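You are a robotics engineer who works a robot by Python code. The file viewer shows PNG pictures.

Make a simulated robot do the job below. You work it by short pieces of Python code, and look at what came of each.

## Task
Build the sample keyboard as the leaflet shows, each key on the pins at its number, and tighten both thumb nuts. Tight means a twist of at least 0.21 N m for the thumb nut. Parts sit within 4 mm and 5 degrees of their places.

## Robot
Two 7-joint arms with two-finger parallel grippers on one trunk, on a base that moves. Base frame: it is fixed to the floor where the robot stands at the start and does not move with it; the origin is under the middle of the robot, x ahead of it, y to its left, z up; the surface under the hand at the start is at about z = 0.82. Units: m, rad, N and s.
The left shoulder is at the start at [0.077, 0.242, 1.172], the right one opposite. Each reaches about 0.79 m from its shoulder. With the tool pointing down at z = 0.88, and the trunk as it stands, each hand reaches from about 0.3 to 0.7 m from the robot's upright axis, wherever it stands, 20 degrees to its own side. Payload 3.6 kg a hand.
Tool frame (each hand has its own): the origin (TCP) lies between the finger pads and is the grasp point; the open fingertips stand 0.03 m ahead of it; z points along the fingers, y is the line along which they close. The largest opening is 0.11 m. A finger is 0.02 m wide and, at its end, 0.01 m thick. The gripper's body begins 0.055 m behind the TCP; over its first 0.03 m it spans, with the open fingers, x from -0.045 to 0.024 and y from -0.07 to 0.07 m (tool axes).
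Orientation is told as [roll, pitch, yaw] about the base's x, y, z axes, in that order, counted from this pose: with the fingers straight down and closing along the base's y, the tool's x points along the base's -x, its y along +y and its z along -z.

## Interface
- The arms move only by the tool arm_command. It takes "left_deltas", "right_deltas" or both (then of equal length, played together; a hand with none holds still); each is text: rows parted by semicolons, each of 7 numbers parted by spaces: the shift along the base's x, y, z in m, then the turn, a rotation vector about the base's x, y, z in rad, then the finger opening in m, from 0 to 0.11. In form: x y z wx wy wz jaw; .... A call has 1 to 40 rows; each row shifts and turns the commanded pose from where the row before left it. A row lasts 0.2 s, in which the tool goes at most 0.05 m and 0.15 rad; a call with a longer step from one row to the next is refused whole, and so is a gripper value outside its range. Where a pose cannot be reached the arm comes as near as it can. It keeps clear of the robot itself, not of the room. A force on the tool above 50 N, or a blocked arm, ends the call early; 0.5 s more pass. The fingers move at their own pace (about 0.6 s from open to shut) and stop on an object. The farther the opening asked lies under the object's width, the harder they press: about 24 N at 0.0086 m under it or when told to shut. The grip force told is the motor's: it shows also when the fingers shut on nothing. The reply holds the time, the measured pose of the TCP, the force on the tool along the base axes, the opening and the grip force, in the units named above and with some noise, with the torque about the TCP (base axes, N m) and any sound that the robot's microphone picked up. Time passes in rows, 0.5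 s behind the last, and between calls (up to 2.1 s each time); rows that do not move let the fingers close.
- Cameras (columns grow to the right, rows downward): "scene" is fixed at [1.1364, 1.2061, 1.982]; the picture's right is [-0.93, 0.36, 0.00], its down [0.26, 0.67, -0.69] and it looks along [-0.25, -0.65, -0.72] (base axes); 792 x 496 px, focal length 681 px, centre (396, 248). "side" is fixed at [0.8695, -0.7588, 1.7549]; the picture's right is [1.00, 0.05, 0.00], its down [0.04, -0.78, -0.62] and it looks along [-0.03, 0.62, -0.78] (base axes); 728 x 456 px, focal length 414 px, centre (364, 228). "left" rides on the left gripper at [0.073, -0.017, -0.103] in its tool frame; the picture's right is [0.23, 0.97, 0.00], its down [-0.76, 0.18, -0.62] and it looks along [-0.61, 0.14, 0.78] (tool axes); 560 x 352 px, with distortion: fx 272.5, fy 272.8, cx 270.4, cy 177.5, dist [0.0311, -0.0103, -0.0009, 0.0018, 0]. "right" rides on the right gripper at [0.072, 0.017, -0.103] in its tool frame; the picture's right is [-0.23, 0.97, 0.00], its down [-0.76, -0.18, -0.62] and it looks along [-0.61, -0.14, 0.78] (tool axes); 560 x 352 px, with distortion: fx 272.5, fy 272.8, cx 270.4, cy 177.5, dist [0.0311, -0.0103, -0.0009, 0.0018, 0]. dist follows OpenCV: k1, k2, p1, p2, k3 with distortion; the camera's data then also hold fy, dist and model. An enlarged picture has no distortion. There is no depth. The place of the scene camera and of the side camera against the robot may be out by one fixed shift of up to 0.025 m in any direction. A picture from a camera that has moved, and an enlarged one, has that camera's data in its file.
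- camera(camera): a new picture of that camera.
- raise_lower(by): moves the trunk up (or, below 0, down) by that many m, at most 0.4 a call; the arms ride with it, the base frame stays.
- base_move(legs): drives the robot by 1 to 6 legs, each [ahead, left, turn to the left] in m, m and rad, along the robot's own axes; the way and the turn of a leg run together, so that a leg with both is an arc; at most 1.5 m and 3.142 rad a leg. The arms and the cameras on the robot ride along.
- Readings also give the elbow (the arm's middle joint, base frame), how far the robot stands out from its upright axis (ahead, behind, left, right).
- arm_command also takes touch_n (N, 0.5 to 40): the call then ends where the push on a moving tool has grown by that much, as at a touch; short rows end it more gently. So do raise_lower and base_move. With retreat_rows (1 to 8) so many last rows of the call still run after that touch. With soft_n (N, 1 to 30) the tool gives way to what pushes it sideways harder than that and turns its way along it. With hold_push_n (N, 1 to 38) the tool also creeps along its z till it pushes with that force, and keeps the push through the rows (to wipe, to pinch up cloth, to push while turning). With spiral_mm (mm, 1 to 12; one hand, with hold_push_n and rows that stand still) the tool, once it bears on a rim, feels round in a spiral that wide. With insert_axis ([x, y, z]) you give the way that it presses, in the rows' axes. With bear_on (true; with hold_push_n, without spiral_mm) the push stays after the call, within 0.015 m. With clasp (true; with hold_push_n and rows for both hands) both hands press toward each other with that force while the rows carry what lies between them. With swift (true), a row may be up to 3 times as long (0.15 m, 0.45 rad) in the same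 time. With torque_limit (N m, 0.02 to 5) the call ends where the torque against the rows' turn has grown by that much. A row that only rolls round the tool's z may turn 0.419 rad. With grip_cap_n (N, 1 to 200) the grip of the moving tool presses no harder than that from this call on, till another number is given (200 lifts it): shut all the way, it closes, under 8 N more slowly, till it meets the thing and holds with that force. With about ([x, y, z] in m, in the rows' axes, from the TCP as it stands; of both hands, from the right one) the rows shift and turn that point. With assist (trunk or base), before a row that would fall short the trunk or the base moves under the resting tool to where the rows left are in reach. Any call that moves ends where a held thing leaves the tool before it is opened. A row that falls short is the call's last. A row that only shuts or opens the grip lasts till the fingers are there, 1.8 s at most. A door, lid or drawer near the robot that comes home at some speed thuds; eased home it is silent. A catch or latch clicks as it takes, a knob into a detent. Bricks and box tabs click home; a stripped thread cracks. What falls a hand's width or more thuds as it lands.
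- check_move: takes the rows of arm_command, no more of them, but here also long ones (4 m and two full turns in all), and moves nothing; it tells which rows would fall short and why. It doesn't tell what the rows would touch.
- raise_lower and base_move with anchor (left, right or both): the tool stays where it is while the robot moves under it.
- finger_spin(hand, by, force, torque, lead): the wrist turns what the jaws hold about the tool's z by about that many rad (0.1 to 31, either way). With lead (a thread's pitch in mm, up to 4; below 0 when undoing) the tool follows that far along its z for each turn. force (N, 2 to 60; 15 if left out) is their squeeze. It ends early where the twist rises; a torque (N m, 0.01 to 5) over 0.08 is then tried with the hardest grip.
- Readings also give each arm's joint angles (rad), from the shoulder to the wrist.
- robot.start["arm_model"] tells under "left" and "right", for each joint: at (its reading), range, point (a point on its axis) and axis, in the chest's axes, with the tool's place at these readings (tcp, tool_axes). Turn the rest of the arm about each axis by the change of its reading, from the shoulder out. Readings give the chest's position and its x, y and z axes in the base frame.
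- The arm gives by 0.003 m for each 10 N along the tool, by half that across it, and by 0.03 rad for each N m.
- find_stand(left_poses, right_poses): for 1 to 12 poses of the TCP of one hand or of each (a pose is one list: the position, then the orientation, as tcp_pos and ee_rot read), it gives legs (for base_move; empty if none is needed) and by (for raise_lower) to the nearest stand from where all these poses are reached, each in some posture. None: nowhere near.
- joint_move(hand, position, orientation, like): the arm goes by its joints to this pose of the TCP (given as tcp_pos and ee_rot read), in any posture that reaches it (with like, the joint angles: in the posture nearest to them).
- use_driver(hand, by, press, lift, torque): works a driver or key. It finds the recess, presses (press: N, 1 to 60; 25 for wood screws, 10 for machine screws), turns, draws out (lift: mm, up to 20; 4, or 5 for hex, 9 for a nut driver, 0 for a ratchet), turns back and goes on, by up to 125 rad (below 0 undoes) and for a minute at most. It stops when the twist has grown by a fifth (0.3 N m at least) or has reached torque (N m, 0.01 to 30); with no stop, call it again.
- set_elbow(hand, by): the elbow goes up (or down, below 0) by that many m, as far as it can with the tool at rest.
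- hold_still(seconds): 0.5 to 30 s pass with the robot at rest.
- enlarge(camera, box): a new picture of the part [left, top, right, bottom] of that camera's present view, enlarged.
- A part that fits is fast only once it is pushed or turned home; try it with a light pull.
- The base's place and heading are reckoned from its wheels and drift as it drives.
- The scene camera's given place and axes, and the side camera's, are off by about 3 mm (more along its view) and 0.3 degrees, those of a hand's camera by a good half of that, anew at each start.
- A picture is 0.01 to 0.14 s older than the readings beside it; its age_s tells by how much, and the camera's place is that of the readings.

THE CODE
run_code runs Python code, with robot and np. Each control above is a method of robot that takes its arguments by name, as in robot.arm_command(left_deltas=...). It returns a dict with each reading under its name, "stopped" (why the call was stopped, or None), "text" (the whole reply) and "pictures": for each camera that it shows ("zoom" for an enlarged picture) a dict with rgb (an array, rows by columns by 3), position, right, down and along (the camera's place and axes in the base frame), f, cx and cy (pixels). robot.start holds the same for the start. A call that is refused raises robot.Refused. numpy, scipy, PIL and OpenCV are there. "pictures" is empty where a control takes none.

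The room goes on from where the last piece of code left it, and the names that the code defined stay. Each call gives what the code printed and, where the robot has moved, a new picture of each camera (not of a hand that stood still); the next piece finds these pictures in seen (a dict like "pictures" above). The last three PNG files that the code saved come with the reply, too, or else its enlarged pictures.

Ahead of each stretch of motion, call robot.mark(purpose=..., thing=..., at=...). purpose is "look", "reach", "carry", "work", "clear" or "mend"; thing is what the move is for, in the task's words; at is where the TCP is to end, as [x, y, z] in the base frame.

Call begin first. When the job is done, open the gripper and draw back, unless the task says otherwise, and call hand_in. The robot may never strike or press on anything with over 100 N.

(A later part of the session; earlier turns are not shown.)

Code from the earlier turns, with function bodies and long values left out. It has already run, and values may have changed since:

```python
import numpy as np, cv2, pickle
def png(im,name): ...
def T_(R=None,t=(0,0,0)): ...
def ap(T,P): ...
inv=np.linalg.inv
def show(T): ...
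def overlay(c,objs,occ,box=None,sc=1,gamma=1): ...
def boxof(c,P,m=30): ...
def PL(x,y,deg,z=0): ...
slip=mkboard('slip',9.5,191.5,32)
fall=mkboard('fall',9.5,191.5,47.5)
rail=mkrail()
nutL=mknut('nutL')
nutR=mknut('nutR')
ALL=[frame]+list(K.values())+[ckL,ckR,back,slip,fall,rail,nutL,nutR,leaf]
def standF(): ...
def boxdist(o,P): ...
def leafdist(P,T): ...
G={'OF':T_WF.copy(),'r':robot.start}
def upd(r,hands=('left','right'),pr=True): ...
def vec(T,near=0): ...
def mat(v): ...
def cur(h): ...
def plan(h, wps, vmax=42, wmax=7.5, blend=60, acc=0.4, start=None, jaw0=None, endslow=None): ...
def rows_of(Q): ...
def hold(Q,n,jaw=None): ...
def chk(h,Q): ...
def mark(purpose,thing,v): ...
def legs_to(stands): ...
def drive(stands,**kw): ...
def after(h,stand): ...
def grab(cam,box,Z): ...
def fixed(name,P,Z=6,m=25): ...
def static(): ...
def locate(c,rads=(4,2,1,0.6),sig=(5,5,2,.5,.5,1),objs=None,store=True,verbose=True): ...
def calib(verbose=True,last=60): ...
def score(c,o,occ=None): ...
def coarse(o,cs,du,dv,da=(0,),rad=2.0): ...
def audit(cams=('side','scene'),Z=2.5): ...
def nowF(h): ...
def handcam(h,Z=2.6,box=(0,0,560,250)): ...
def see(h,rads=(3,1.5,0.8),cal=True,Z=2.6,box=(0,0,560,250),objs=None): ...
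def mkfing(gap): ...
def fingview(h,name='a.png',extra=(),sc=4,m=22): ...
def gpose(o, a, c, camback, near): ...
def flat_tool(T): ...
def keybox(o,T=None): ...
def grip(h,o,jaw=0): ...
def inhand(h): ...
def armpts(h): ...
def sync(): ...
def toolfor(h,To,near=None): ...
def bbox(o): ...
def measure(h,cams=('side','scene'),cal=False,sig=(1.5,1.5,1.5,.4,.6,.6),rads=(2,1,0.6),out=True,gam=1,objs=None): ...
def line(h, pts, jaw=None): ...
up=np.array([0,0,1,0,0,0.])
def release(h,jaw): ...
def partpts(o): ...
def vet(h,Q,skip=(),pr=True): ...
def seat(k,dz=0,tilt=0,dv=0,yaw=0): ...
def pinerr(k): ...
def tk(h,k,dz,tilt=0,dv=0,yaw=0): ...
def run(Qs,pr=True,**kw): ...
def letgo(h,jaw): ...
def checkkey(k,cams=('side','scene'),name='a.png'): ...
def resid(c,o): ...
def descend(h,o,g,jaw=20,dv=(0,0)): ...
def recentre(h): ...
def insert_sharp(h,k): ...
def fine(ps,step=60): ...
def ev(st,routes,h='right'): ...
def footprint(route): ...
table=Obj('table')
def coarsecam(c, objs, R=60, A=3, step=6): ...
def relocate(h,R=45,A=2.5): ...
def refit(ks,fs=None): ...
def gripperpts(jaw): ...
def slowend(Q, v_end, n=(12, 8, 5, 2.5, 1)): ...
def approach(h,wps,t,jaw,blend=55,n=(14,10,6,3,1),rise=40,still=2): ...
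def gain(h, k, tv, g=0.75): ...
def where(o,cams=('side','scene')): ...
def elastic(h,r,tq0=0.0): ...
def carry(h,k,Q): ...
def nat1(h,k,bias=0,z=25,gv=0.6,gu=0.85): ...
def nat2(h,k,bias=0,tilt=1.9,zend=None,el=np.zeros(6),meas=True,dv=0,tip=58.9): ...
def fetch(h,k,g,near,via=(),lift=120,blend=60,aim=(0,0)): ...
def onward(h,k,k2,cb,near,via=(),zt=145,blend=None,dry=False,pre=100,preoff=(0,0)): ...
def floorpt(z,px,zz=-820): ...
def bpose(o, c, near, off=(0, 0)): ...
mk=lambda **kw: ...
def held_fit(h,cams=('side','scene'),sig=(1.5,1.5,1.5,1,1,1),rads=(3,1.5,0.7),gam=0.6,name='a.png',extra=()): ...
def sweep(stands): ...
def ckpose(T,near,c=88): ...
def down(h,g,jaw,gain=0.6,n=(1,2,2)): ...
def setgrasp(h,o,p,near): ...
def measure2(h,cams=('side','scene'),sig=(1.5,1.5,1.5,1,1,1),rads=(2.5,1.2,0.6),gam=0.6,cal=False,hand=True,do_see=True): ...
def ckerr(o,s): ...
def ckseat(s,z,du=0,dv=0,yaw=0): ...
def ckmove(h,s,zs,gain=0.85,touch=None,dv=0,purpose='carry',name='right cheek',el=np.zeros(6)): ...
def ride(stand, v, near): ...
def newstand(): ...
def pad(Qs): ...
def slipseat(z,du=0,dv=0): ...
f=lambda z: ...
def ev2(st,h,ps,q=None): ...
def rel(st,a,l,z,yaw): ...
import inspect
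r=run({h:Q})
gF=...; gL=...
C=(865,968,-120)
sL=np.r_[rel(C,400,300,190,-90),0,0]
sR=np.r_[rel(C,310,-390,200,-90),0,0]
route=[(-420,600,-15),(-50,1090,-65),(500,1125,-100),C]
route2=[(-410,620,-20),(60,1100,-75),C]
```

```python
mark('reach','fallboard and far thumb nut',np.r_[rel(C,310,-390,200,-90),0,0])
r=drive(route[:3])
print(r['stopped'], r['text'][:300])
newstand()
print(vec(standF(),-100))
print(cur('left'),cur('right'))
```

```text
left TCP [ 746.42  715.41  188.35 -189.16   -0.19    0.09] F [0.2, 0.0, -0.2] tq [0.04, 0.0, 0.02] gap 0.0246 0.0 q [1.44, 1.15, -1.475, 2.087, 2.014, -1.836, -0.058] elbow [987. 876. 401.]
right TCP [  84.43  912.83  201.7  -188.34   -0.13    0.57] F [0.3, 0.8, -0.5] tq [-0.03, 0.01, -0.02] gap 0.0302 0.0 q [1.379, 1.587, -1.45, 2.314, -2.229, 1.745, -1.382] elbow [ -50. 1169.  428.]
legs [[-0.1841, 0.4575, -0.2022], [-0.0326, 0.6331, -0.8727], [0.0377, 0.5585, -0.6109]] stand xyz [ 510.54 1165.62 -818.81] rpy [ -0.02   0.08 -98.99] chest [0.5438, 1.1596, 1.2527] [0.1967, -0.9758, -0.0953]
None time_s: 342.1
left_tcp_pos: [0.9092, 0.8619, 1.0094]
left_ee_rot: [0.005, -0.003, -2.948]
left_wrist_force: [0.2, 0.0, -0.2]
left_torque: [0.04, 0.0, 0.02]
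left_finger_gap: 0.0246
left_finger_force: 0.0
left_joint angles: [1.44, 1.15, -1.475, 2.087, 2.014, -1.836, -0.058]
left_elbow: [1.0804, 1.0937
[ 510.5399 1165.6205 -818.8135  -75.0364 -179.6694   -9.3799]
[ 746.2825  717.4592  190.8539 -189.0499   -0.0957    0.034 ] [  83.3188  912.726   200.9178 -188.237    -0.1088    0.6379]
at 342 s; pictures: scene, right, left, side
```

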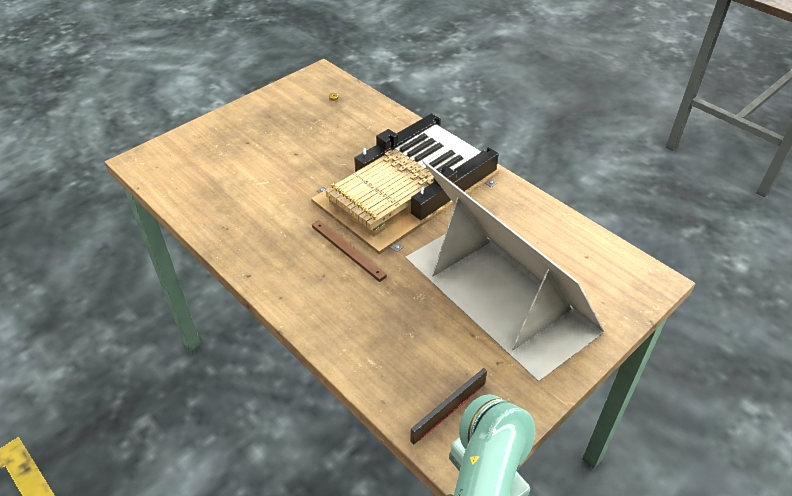

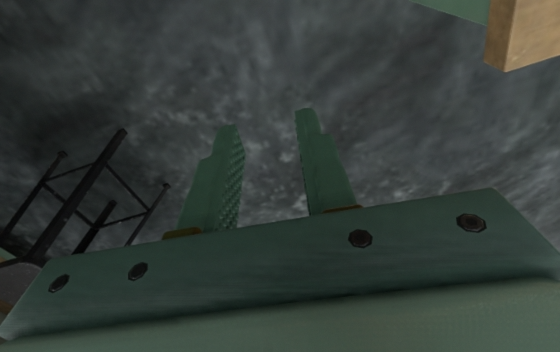

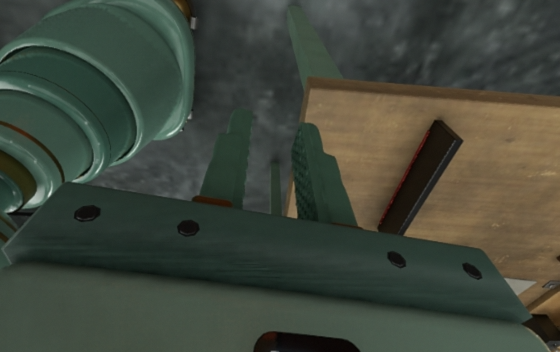

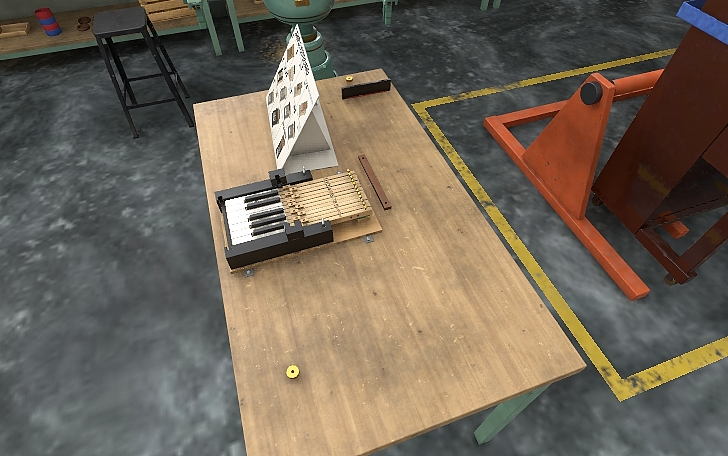

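```python
c=handcam('left',1.5,(0,0,560,330))
png(overlay(c,[fall,table,nutL]+static(),ALL,gamma=0.7),'a.png')
M=coarsecam(c,[fall,table],70,4)
print(show(M))
png(overlay(c,[fall,table,nutL]+static(),ALL,gamma=0.7),'b.png')
print([o.name for o in static()])
```

```text
coarse [ 11.  -13.    2.6] 1579 median 505 next [(1530, [8.0, -4.0, 0.2])]
xyz [ 22.01 -20.58   0.  ] rpy [0.   0.   1.49]
['frame', 'k1', 'k2', 'k3', 'k4', 'k5', 'k6', 'k7', 'k8', 'k9', 'k10', 'k11', 'k12', 'ckL', 'ckR', 'back', 'slip', 'fall', 'rail']
at 342 s; pictures: a.png, b.png
```

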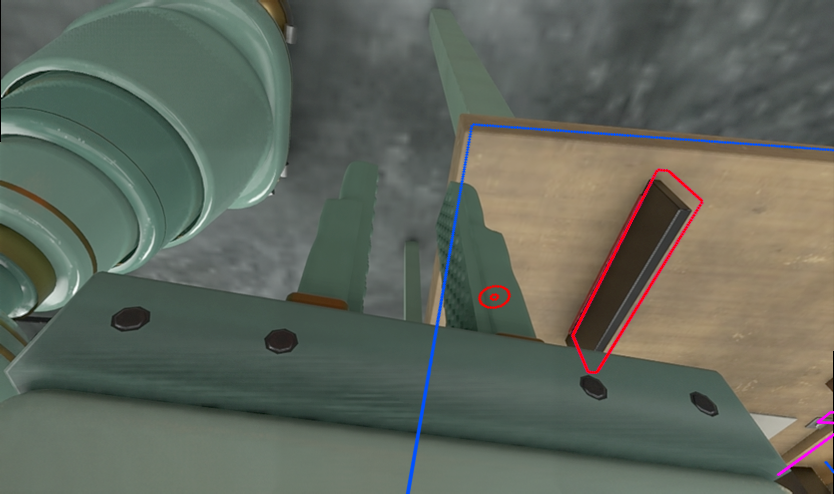

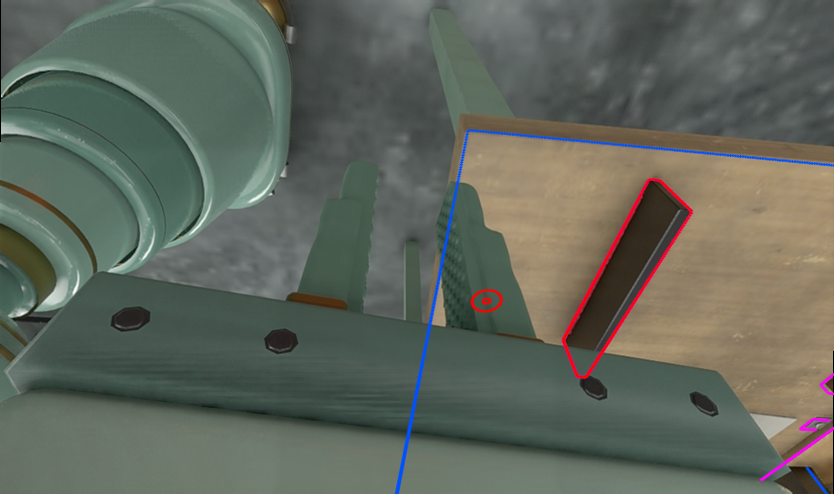

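```python
G['OF']=G['OF']@inv(M); sync()
S=standF(); st=(S[0,3],S[1,3],np.degrees(np.arctan2(S[1,0],S[0,0]))); print(np.round(st,1), cur('left'))
for yaw in (-190,-170,-150):
    g=np.r_[564.8,621.9,33,yaw]
    ev2(st,'left',[cur('left')[:4],np.r_[570,625,110,yaw],g])
for C in [(700,1050,-95),(720,1040,-100),(760,1020,-105),(700,1030,-85),(650,1030,-85),(780,1010,-95)]:
    print(C,np.hypot(C[0]-675,C[1]-625))
    sR=np.r_[rel(C,310,-390,200,-90),0,0]
    ev2(C,'right',[x[:4] for x in [sR,np.r_[590,640,160,-181,0,0],gF+60*up,gF]])
```

```text
[ 502.1 1157.9  -97.5] [ 749.3867  716.0413  190.8539 -187.5602   -0.0966    0.0315]
left (np.float64(502.0729880335595), np.float64(1157.922488940526), np.float64(-97.49693636863807)) leaf [327. 278. 231. 186. 137. 135. 136.] min 135 j4 1.25-2.08 j7 -0.24 -0.02 every row is in reach
left (np.float64(502.0729880335595), np.float64(1157.922488940526), np.float64(-97.49693636863807)) leaf [327. 282. 235. 186. 137. 135. 136.] min 135 j4 1.25-2.08 j7 -0.06 0.24 every row is in reach
left (np.float64(502.0729880335595), np.float64(1157.922488940526), np.float64(-97.49693636863807)) leaf [327. 285. 235. 186. 137. 135. 137.] min 135 j4 1.25-2.08 j7 -0.06 0.59 every row is in reach
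(700, 1050, -95) 425.73465914816
right (700, 1050, -95) leaf [120.  77.  47.  43.  71.  93.  75.  61.  50.  48.  39.  36.] min 36 j4 1.05-2.34 j7 -1.39 -0.82 every row is in reach
(720, 1040, -100) 417.43262929483603
right (720, 1040, -100) leaf [146. 100.  65.  52.  73. 103.  85.  69.  59.  57.  49.  48.] min 48 j4 1.00-2.34 j7 -1.39 -0.88 every row is in reach
(760, 1020, -105) 404.04207701673846
right (760, 1020, -105) leaf [157. 113.  79.  65.  81. 114.  96.  79.  67.  64.  57.  57.] min 57 j4 1.05-2.34 j7 -1.39 -0.96 every row is in reach
(700, 1030, -85) 405.77087130546965
right (700, 1030, -85) leaf [18. -2. 23. 67. 73. 51. 38. 28. 23.  9. -1.] min -2 j4 1.44-2.35 j7 -1.39 -0.66 every row is in reach
(650, 1030, -85) 405.77087130546965
right (650, 1030, -85) leaf [ 52.  10. -10.  20.  67.  60.  45.  34.  26.  22.   6.  -7.] min -10 j4 1.34-2.36 j7 -1.39 -0.56 every row is in reach
(780, 1010, -95) 399.06139878469827
right (780, 1010, -95) leaf [ 55.  38.  47.  79. 104.  81.  62.  48.  40.  31.  27.] min 27 j4 1.40-2.34 j7 -1.39 -0.88 every row is in reach
at 342 s; pictures: scene, side
```

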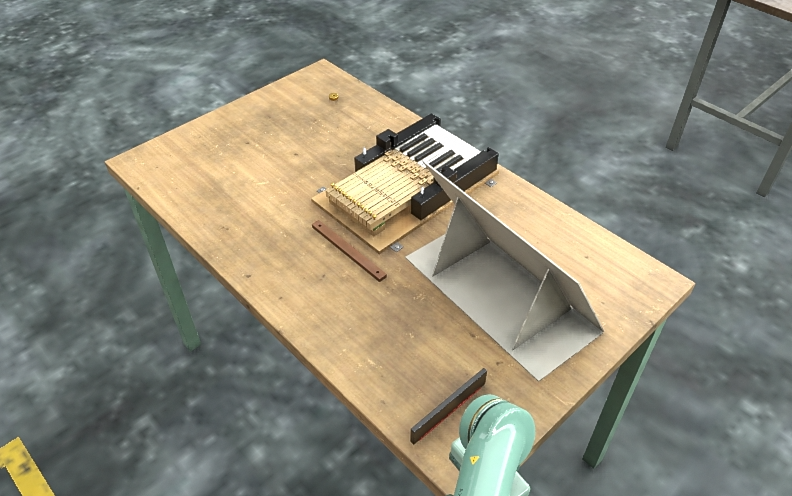

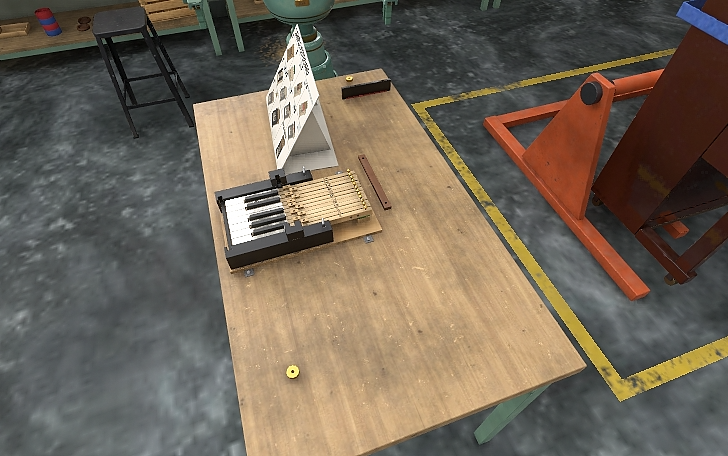

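```python
h='left'
g=np.r_[nutL.T[:2,3],33,-187.5,0,0]
hov=g+45*up
Q=plan(h,[(hov+35*up,42),(hov,42)],blend=40,endslow=0.6)
Q=hold(Q,2)
vet(h,Q)
mark('reach','thumb nut',g)
r=run({h:Q})
c=handcam(h)
png(overlay(c,[fall,table,nutL]+static(),ALL,gamma=0.8),'a.png')
```

```text
arm-leaf 327 318 295 260 226 191 156 133 132 132 132
grip-obj 214fall 207fall 189fall 158nutL 125nutL 97nutL 77nutL 49nutL 35nutL 35nutL 35nutL
every row is in reach j7 [-0.06 -0.11] j4 [1.36 2.08]
TEXT: ["left joints allow a turn about the tool's z of: [2.793, -3.142]"]
left rows 10 read-cmd [-1.32  0.26  1.17 -0.07  0.09  0.16] F [-0.53, -0.15, -0.35] tq [0.0, -0.03, 0.01] gap 0.0418 q [1.288, 0.428, -1.506, 1.367, 1.766, -1.688, -0.11] elbow [802. 779. 323.]
at 344 s; pictures: scene, left, side, a.png
```

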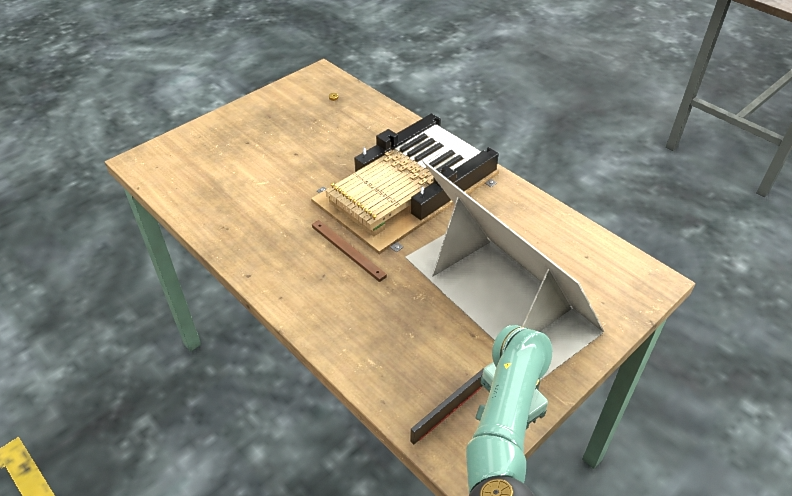

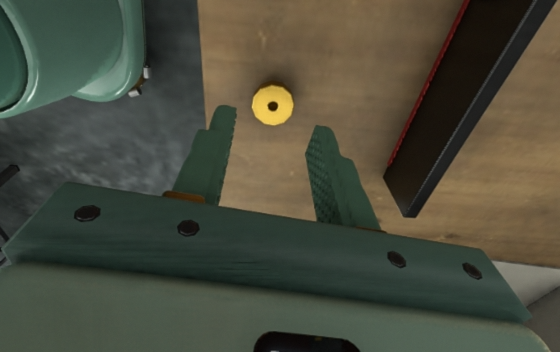

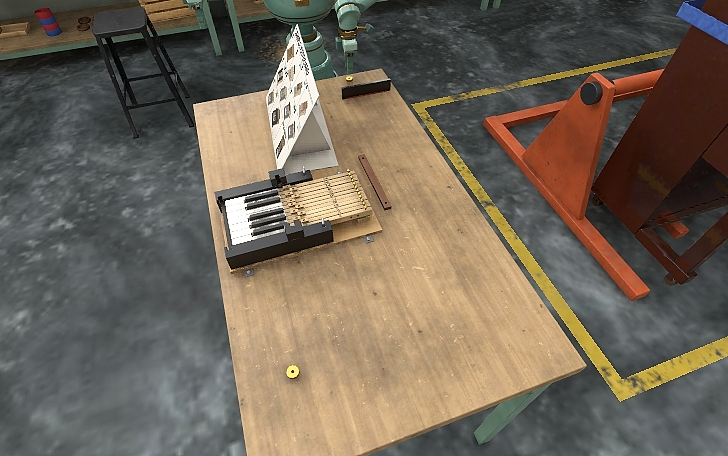

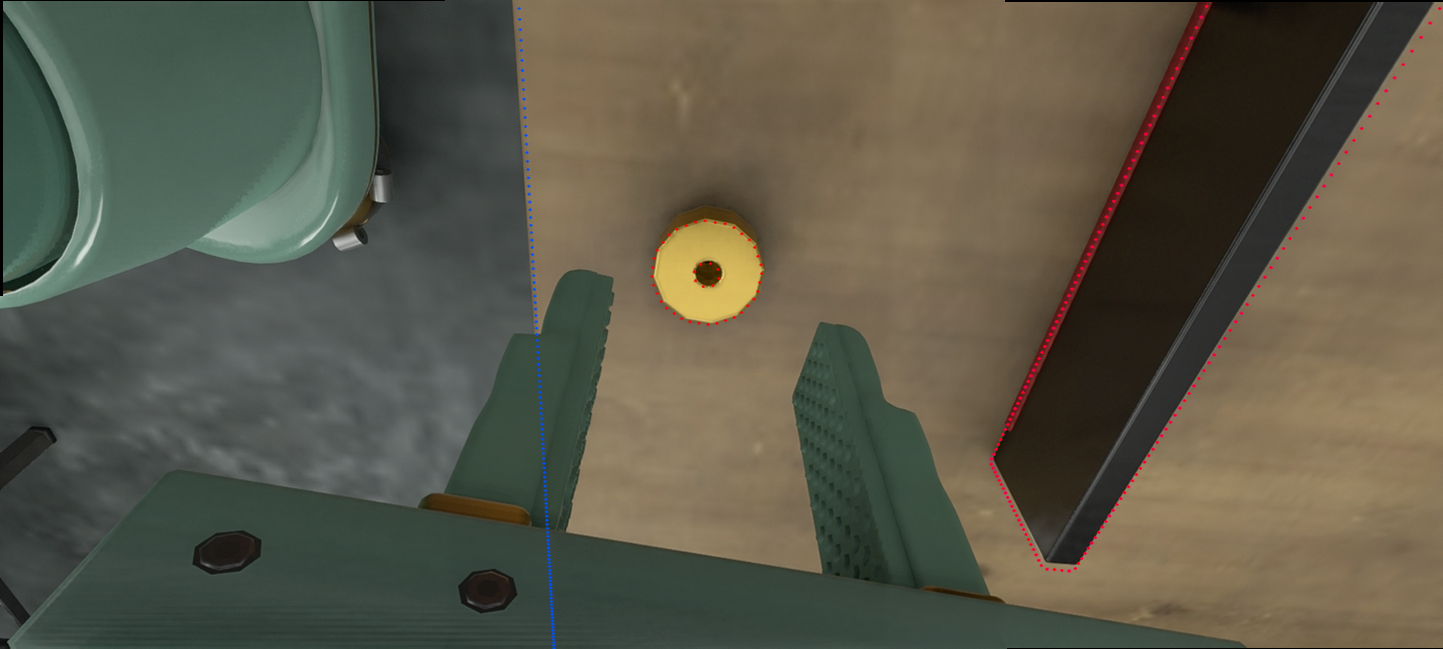

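```python
print(type(c),[a for a in dir(c) if not a.startswith('__')])
for a in vars(c): 
    x=getattr(c,a); print(a, getattr(x,'shape',None) if hasattr(x,'shape') and np.size(x)>16 else x)
print([a for a in vars(nutL)])
print(G.keys())
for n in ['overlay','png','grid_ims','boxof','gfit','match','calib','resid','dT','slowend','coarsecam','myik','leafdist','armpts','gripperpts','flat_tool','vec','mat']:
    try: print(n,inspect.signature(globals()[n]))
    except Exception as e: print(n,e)
import dis
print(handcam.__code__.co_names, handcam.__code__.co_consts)
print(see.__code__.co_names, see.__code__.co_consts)
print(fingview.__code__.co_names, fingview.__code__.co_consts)
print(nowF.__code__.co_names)
```

```text
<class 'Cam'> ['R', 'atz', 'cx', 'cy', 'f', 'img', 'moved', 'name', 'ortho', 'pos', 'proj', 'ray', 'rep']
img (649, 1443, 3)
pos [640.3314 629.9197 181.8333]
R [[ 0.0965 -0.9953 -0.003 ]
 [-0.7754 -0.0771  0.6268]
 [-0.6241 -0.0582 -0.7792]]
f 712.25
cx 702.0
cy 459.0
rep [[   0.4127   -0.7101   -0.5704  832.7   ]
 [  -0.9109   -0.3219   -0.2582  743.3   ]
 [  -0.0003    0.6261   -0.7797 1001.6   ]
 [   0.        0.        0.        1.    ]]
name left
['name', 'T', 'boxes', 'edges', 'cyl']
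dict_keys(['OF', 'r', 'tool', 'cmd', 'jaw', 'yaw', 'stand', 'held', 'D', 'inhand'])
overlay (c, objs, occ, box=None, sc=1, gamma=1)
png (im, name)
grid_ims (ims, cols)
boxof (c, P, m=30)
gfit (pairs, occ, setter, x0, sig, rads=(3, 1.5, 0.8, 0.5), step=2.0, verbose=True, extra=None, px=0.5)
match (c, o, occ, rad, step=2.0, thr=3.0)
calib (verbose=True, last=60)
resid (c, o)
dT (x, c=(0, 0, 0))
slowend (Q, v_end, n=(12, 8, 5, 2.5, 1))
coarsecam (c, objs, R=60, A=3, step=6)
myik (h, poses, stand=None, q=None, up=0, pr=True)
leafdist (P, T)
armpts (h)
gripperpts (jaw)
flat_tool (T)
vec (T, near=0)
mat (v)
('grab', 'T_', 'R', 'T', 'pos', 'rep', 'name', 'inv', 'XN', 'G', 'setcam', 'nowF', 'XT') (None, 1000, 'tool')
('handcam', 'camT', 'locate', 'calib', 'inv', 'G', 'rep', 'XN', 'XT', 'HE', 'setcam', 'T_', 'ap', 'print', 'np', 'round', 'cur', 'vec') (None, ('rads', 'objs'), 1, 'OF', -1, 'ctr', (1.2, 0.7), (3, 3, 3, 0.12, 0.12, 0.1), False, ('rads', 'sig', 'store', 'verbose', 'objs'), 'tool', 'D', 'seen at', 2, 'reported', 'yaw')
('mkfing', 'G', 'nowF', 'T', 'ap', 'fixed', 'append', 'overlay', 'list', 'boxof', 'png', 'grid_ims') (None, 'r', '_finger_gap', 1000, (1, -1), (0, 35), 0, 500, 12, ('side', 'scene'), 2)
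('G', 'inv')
at 344 s; pictures: none, as the robot has not moved
```

```python
from scipy.ndimage import map_coordinates, gaussian_filter
from scipy.optimize import least_squares
import cv2
def zoomcam(h,P,m=8,Z=6):
    c0=handcam(h,1.0,(0,0,560,352)); q=c0.proj(np.array(P,float))
    lo=q.min(0)-m; hi=q.max(0)+m
    # enlarge box is in the distorted picture: near the centre the two agree
    return handcam(h,Z,tuple(int(x) for x in (max(lo[0],0),max(lo[1],0),min(hi[0]+1,560),min(hi[1]+1,352))))
def polar(c,T,rs,angs):
    P=np.stack([np.outer(np.cos(angs),rs),np.outer(np.sin(angs),rs),np.zeros((len(angs),len(rs)))],-1)
    q=c.proj(ap(T,P.reshape(-1,3))); im=c.img.astype(float)
    return np.stack([map_coordinates(im[...,k_],[q[:,1],q[:,0]],order=1,mode='nearest') for k_ in range(3)],-1).reshape(len(angs),len(rs),3)
def nutfit(c,T,name='a.png',skip=None,rr=(11,16.5),pr=True):
    # T: pose of the middle of the nut's top face; gives shift in that plane, flat radius, angle of a flat's normal
    T=T.copy(); tot=np.zeros(2)
    for it in range(3):
        angs=np.radians(np.arange(0,360,2.0)); rs=np.arange(rr[0],rr[1],0.04); I=polar(c,T,rs,angs)
        Y=I[...,0]+I[...,1]-0.8*I[...,2]; g_=-gaussian_filter(Y,(0.5,3.5),order=(0,1),mode='nearest'); j=g_.argmax(1); s=g_.max(1); R_=rs[j]
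        ok=(s>0.25*np.median(s))&(j>3)&(j<len(rs)-4)
        if skip is not None: ok&=~skip(angs)
        X=np.c_[R_*np.cos(angs),R_*np.sin(angs)][ok]
        def res(x):
            d=X-x[:2]; a=np.arctan2(d[:,1],d[:,0])-x[3]; a=(a+np.pi/12)%(np.pi/6)-np.pi/12
            return np.hypot(*d.T)*np.cos(a)-x[2]
        best=min((least_squares(res,[0,0,13.5,np.radians(a0)],loss='cauchy',f_scale=0.08) for a0 in (0,7.5,15,22.5)),key=lambda o:o.cost)
        x=best.x; Tprev=T.copy(); T=T@T_(None,[x[0],x[1],0]); tot+=x[:2]
        if it==0: rr=(12.3,15.2)
    ang=(np.degrees(x[3])+15)%30-15
    if pr: print('nut top',np.round(T[:3,3],2),'flat r %.2f'%x[2],'flat normal %.1f'%ang,'n',ok.sum(),'mad %.3f'%np.median(abs(best.fun)))
    im=c.img.copy(); k_=np.radians(ang+15+30*np.arange(13)); V=c.proj(ap(T,np.c_[np.cos(k_),np.sin(k_),0*k_]*x[2]/np.cos(np.pi/12)))
    sc=2; im=cv2.resize(im,None,fx=sc,fy=sc,interpolation=cv2.INTER_CUBIC)
    for p in V: cv2.circle(im,tuple(int(round(t)) for t in (p+0.5)*sc-0.5),2,(255,0,0),-1)
    for p in c.proj(ap(Tprev,np.c_[X,0*X[:,0]])): im[tuple(np.clip(np.round((p+0.5)*sc-0.5).astype(int)[::-1],0,np.array(im.shape[:2])-1))]=(0,0,255)
    k_=np.radians(np.arange(0,360,30))
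    for p in c.proj(ap(T,np.c_[np.cos(k_),np.sin(k_),0*k_]*3.2)): cv2.circle(im,tuple(int(round(t)) for t in (p+0.5)*sc-0.5),1,(255,0,0),-1)
    png(im,name); return T,x[2],ang
def ring(p,r_=20,dz=(0,-14)): return [[p[0]+r_*a,p[1]+r_*b,p[2]+z] for a in (-1,1) for b in (-1,1) for z in dz]
Tt=T_(None,[*nutL.T[:2,3],14])
for i in range(2):
    c=zoomcam(h,ring(Tt[:3,3])); Tn,rf,ang=nutfit(c,Tt)
print(cur(h),c.img.shape)
```

```text
nut top [565.59 621.73  14.  ] flat r 13.16 flat normal -5.5 n 180 mad 0.066
nut top [565.59 621.73  14.  ] flat r 13.15 flat normal -5.5 n 180 mad 0.061
[ 564.82    621.9111   78.     -187.5674    0.0866    0.1554] (530, 561, 3)
at 344 s; pictures: a.png
```

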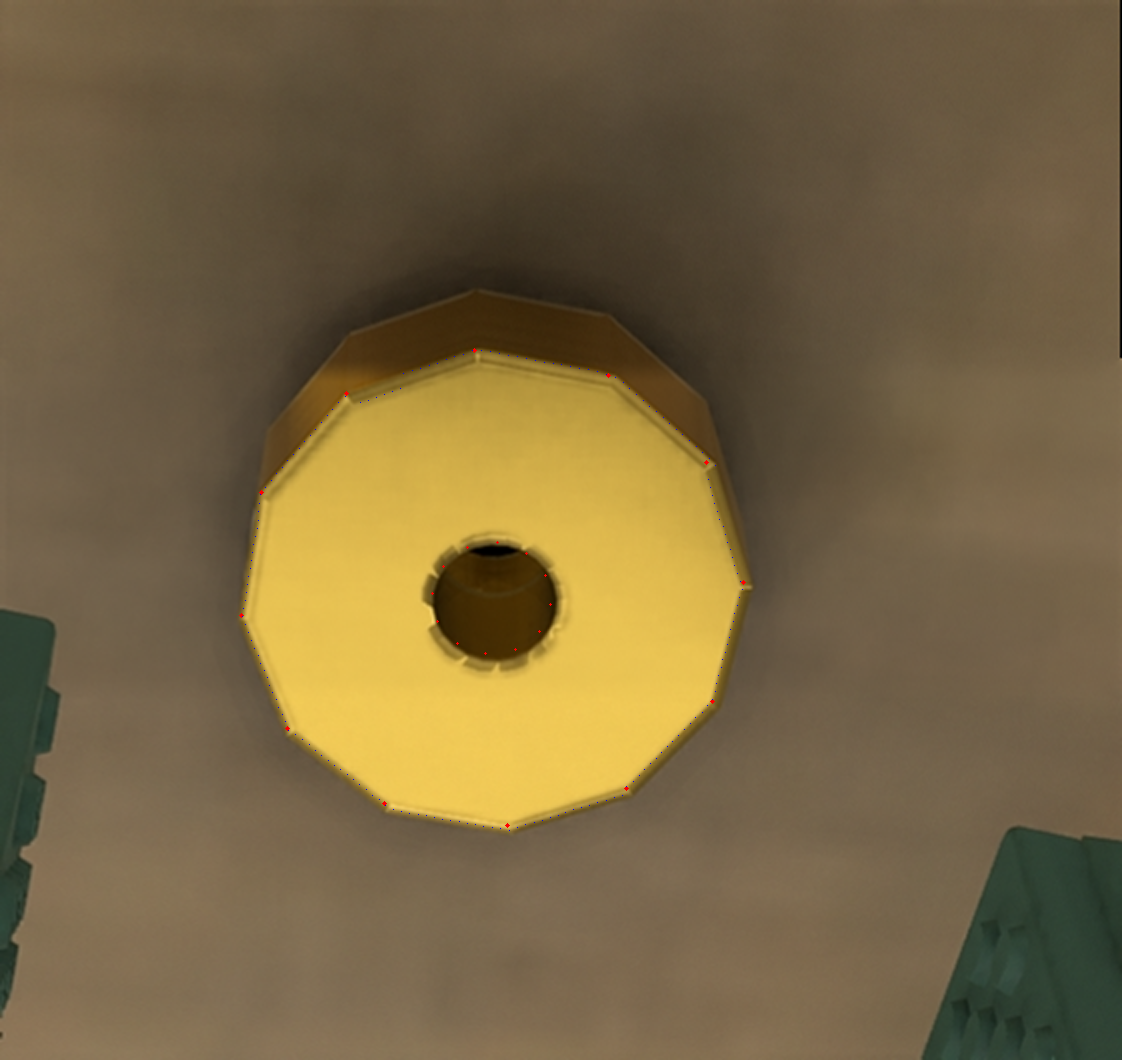

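```python
g=np.r_[565.35,621.7,33,-185.5,0,0]
v=cur(h)
Q=hold(line(h,[(g+20*up,1),(g+6*up,1),(g+1.5*up,1),(g,1)],38),2)
r=run({h:Q})
nutL.T=PL(565.5,621.7,-5.5,0)
Tt=T_(None,[*nutL.T[:2,3],14])
c=zoomcam(h,ring(Tt[:3,3],26)); Tn,rf,ang=nutfit(c,Tt)
print(cur(h), 'in tool',np.round(ap(inv(nowF(h)),Tn[:3,3]),2))
fingview(h,'b.png',extra=[nutL],sc=5,m=25)
```

```text
TEXT: ["left joints allow a turn about the tool's z of: [2.793, -3.142]"]
left rows 6 read-cmd [-0.26 -1.33  0.02  0.11  0.06  0.01] F [0.09, 0.02, -0.06] tq [0.03, -0.04, 0.02] gap 0.0377 q [1.21, 0.386, -1.511, 1.265, 1.669, -1.595, -0.152] elbow [794. 791. 300.]
nut top [565.75 621.83  14.  ] flat r 13.26 flat normal -5.3 n 174 mad 0.076
[ 565.35    621.7      33.     -185.3894    0.0599    0.0145] in tool [ 0.39 -0.15 19.  ]
at 346 s; pictures: scene, left, side, a.png
```

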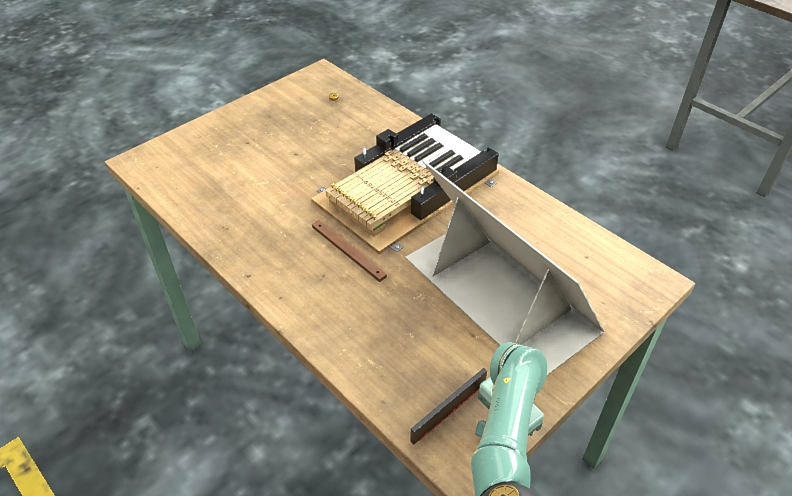

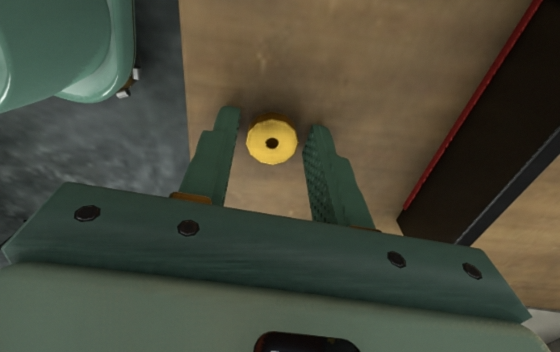

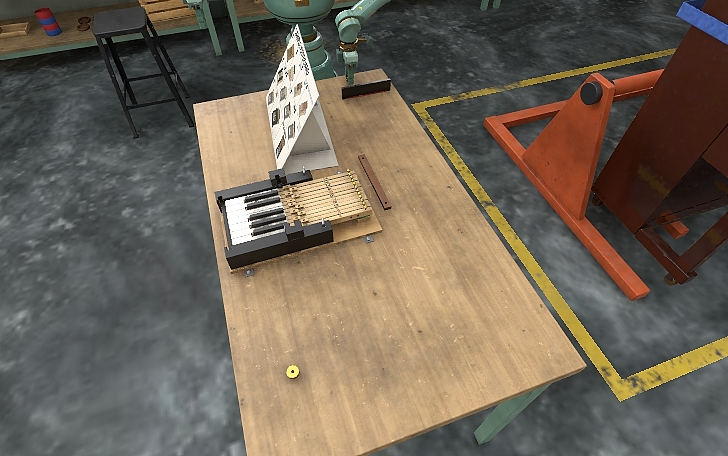

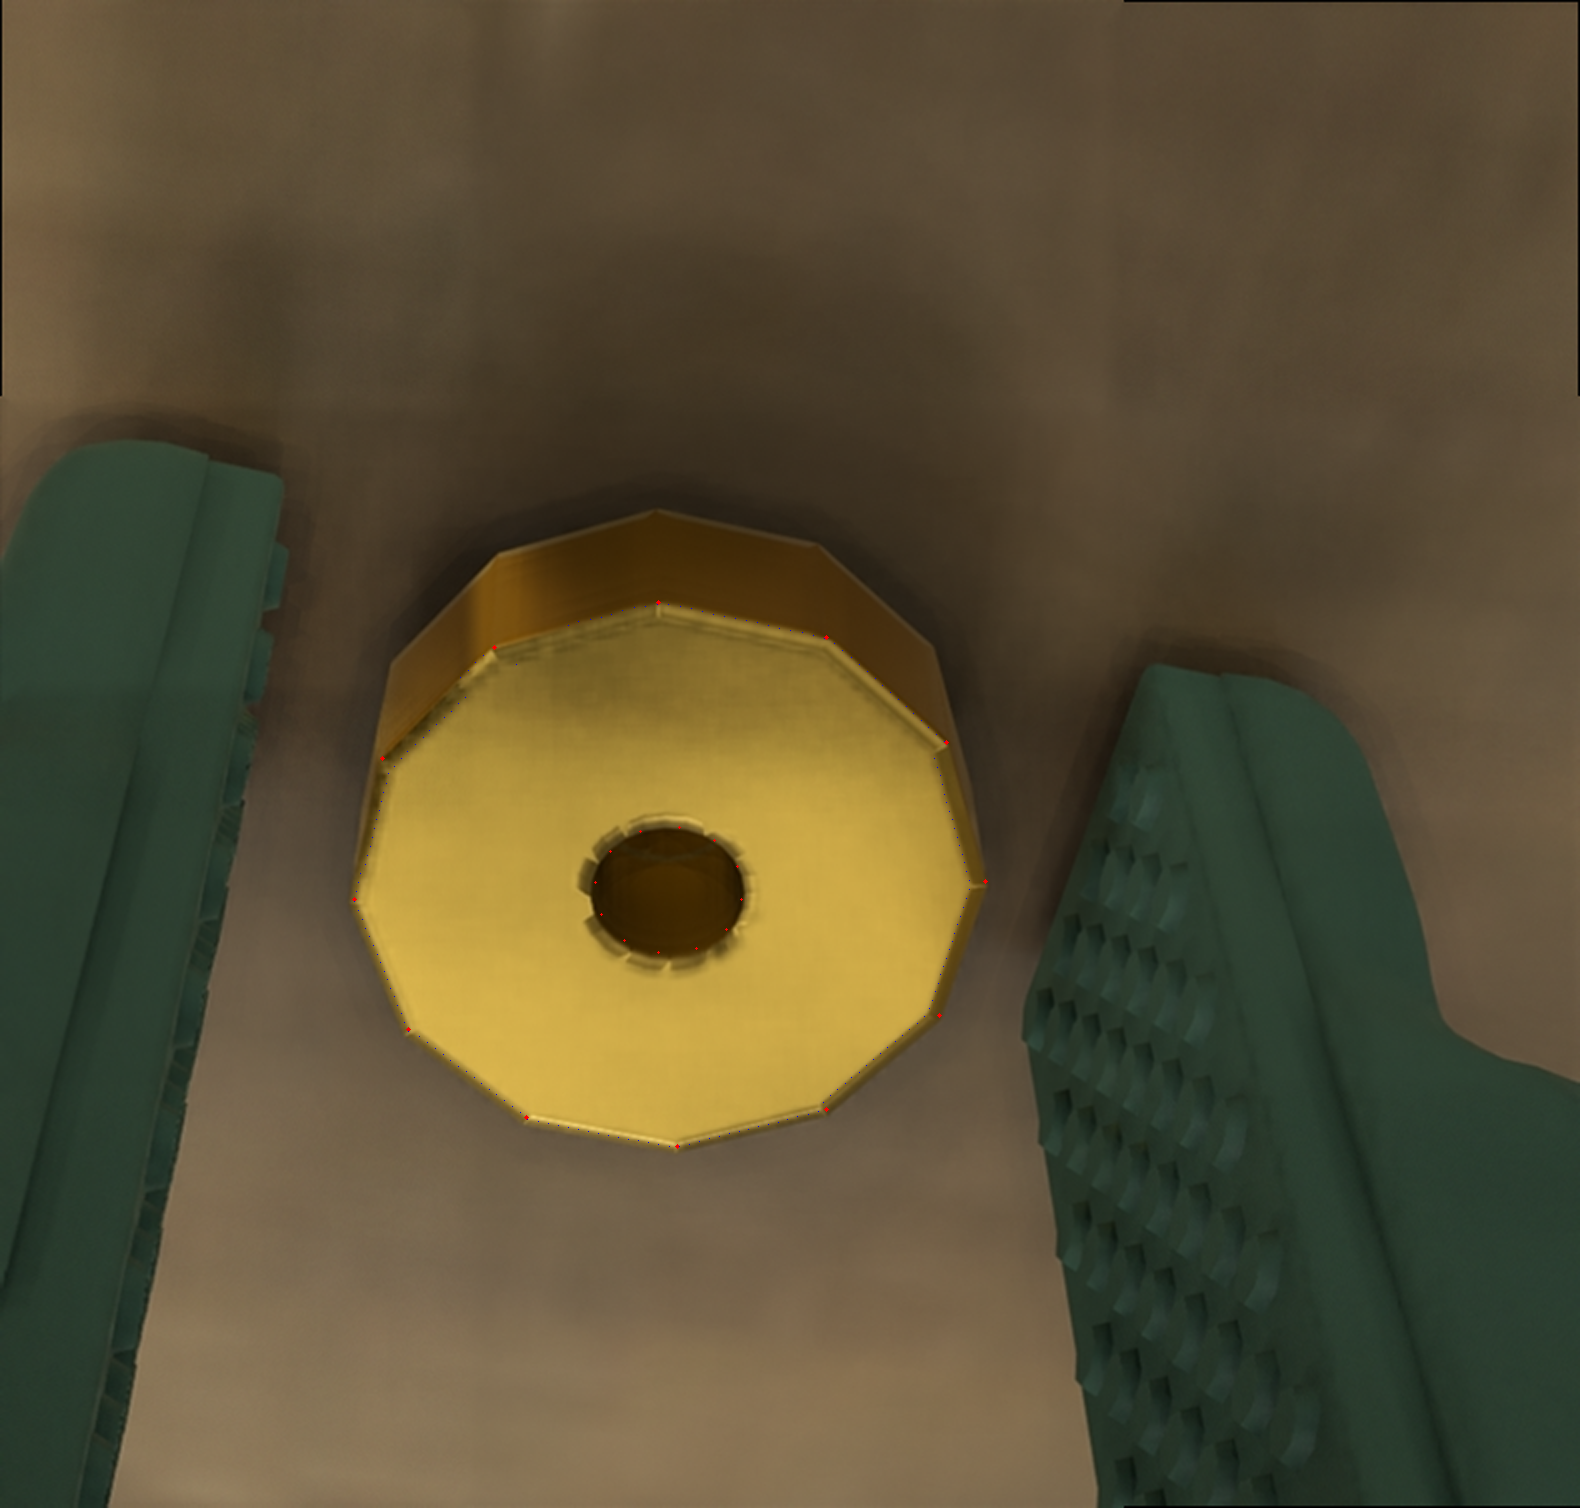

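```python
q=fixed('side',ring(Tt[:3,3],30,(40,-14)))
fg=mkfing(h) if False else None
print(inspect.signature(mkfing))
fingview(h,'c.png',extra=[nutL],sc=5,m=25)
png(overlay(q,[],ALL,boxof(q,ring(Tt[:3,3],30,(40,-14)),5),6,0.7),'d.png')
```

```text
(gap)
at 346 s; pictures: d.png
```

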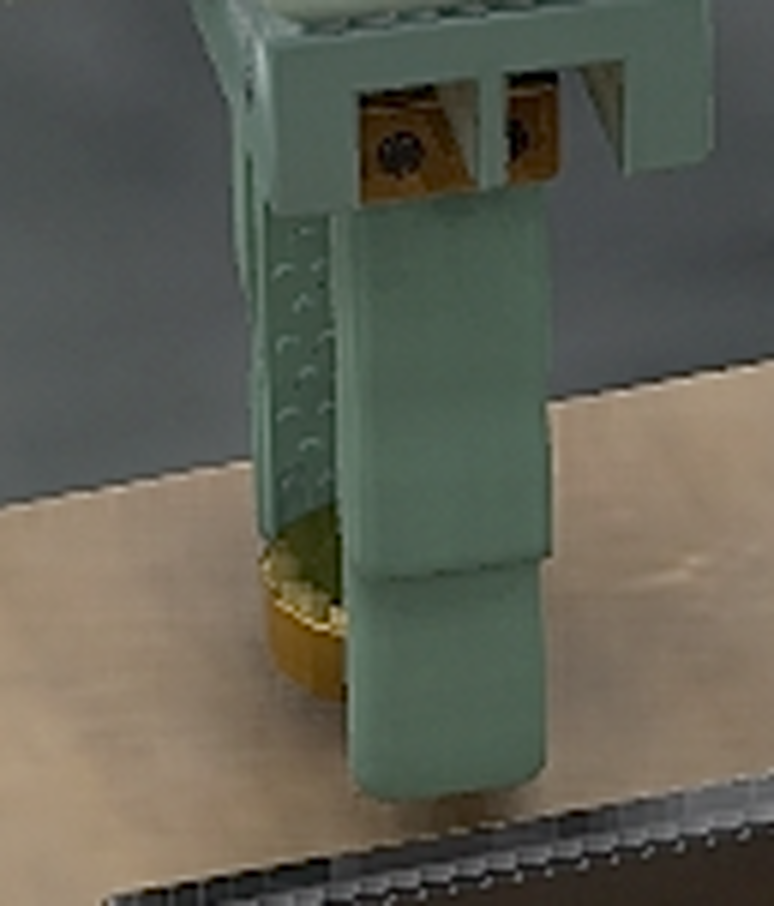

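```python
nutL.T=PL(565.65,621.75,-5.4,0)
r=grip(h,nutL,0)
Tt=T_(None,[*nutL.T[:2,3],14])
c=zoomcam(h,ring(Tt[:3,3],22)); Tn,rf,ang=nutfit(c,Tt,skip=lambda a: abs(((np.degrees(a)+5.4)%180)-90)<35)
print(cur(h), 'in tool',np.round(ap(inv(nowF(h)),Tn[:3,3]),2))
```

```text
TEXT: ["left joints allow a turn about the tool's z of: [2.793, -3.142]"]
gap 0.0257 24.1 F [1.5, 0.5, -0.8]
nut top [565.53 621.63  14.  ] flat r 13.35 flat normal -5.3 n 107 mad 0.031
[ 565.35    621.7      33.     -185.3979    0.0172   -0.0252] in tool [ 0.18  0.06 19.  ]
at 347 s; pictures: scene, left, side, a.png
```

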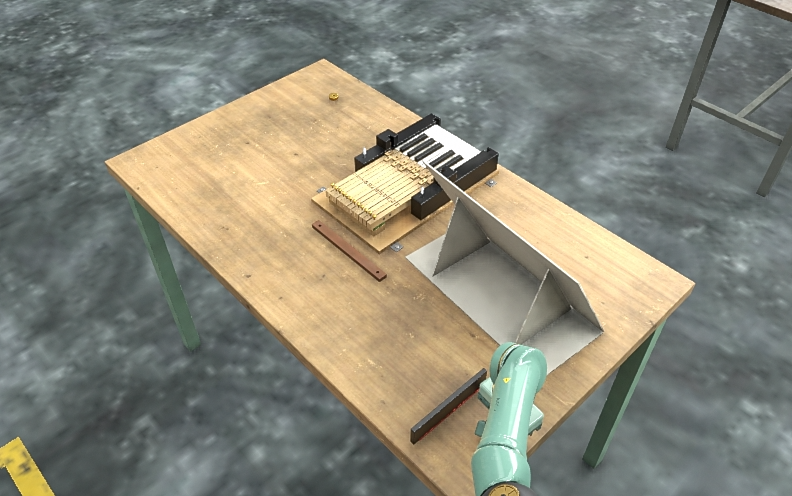

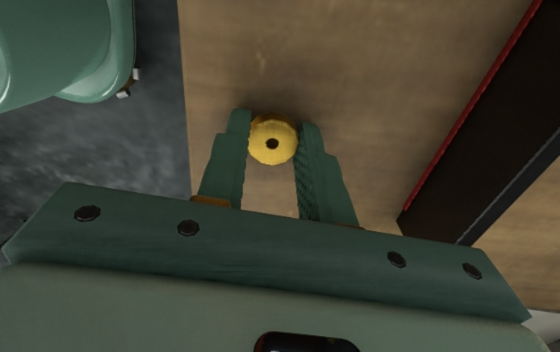

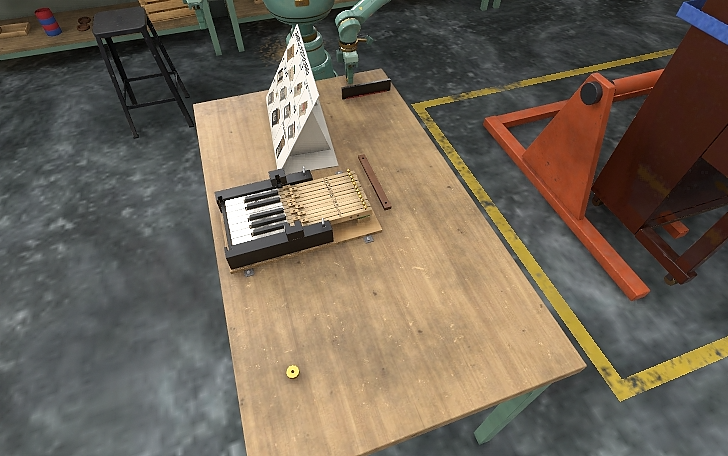

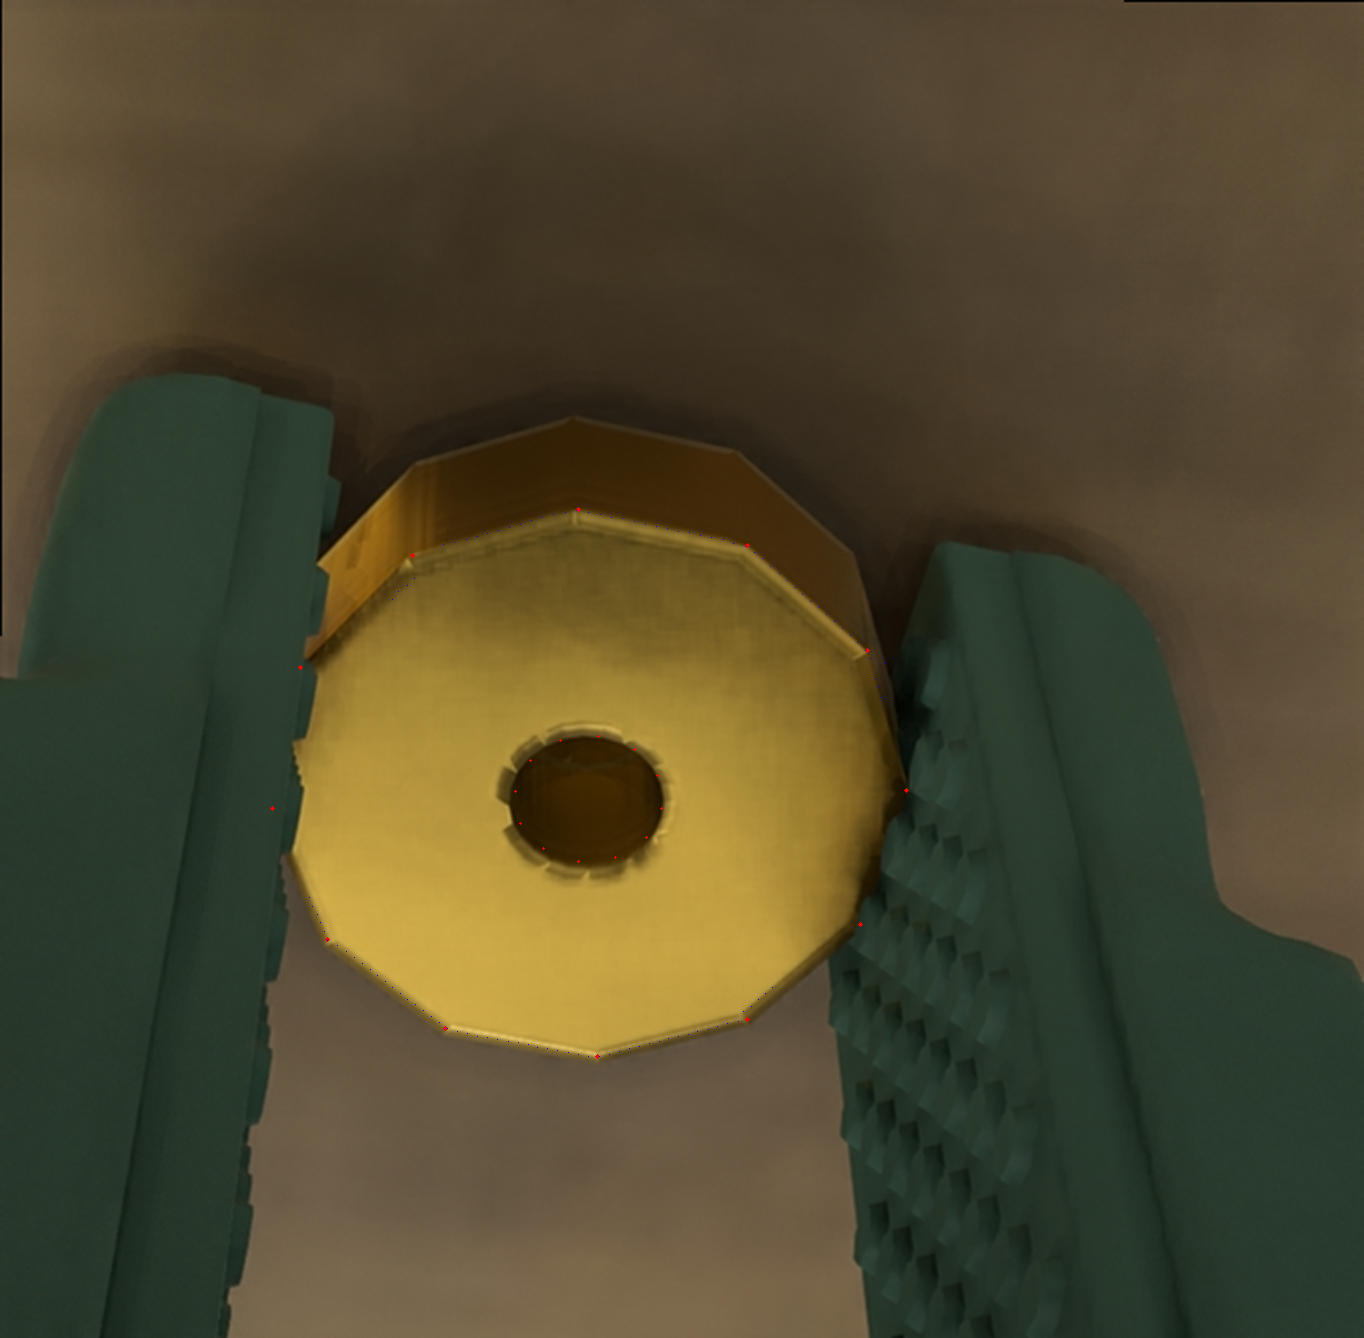

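```python
NREF={'left':(c,inv(nowF(h))@Tn)}
nutL.T=PL(Tn[0,3],Tn[1,3],-5.3,0); G['inhand'][h]=inv(nowF(h))@nutL.T
S=standF(); st=(S[0,3],S[1,3],np.degrees(np.arctan2(S[1,0],S[0,0])))
pk=np.r_[rel(st,350,330,200,-90),0,0]
v=cur(h)
Q=plan(h,[(v+75*up,0),(pk,0)],blend=50)
vet(h,Q)
mark('carry','thumb nut',pk)
r=run({h:Q})
sweep([C])
```

```text
arm-leaf 137 135 133 145 175 210 241 273 307 342 365 373
grip-obj 50fall 58fall 73fall 88fall 113fall 137fall 162fall 187fall 213fall 242fall 261fall 269fall
part-leaf 271 266 254 247 262 286 311 339 368 399 420 428
part-obj 88fall 88fall 88fall 99fall 123fall 147fall 171fall 196fall 223fall 251fall 270fall 278fall
part-chest 345 344 342 332 315 299 285 273 264 258 255 255
every row is in reach j7 [-0.16 -0.07] j4 [1.26 2.28]
TEXT: ["left joints allow a turn about the tool's z of: [2.967, -2.967]"]
left rows 11 read-cmd [ 1.28  1.42  0.58  0.14  0.14 -0.33] F [0.6, -0.2, 0.1] tq [0.0, 0.01, -0.02] gap 0.0257 q [1.412, 1.351, -1.447, 2.283, 2.025, -1.834, -0.059] elbow [1019.  934.  408.]
leg [0.12 0.29 0.04] leaf L,R [373.  47.] parts L,R [266. 143.] table edge 346.0 leg 398.0 u 502.0 780.0 v 1010.0 1158.0 hands [array([1078.,  633.,  200.]), array([372., 728., 201.])]
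at 349 s; pictures: scene, left, side
```

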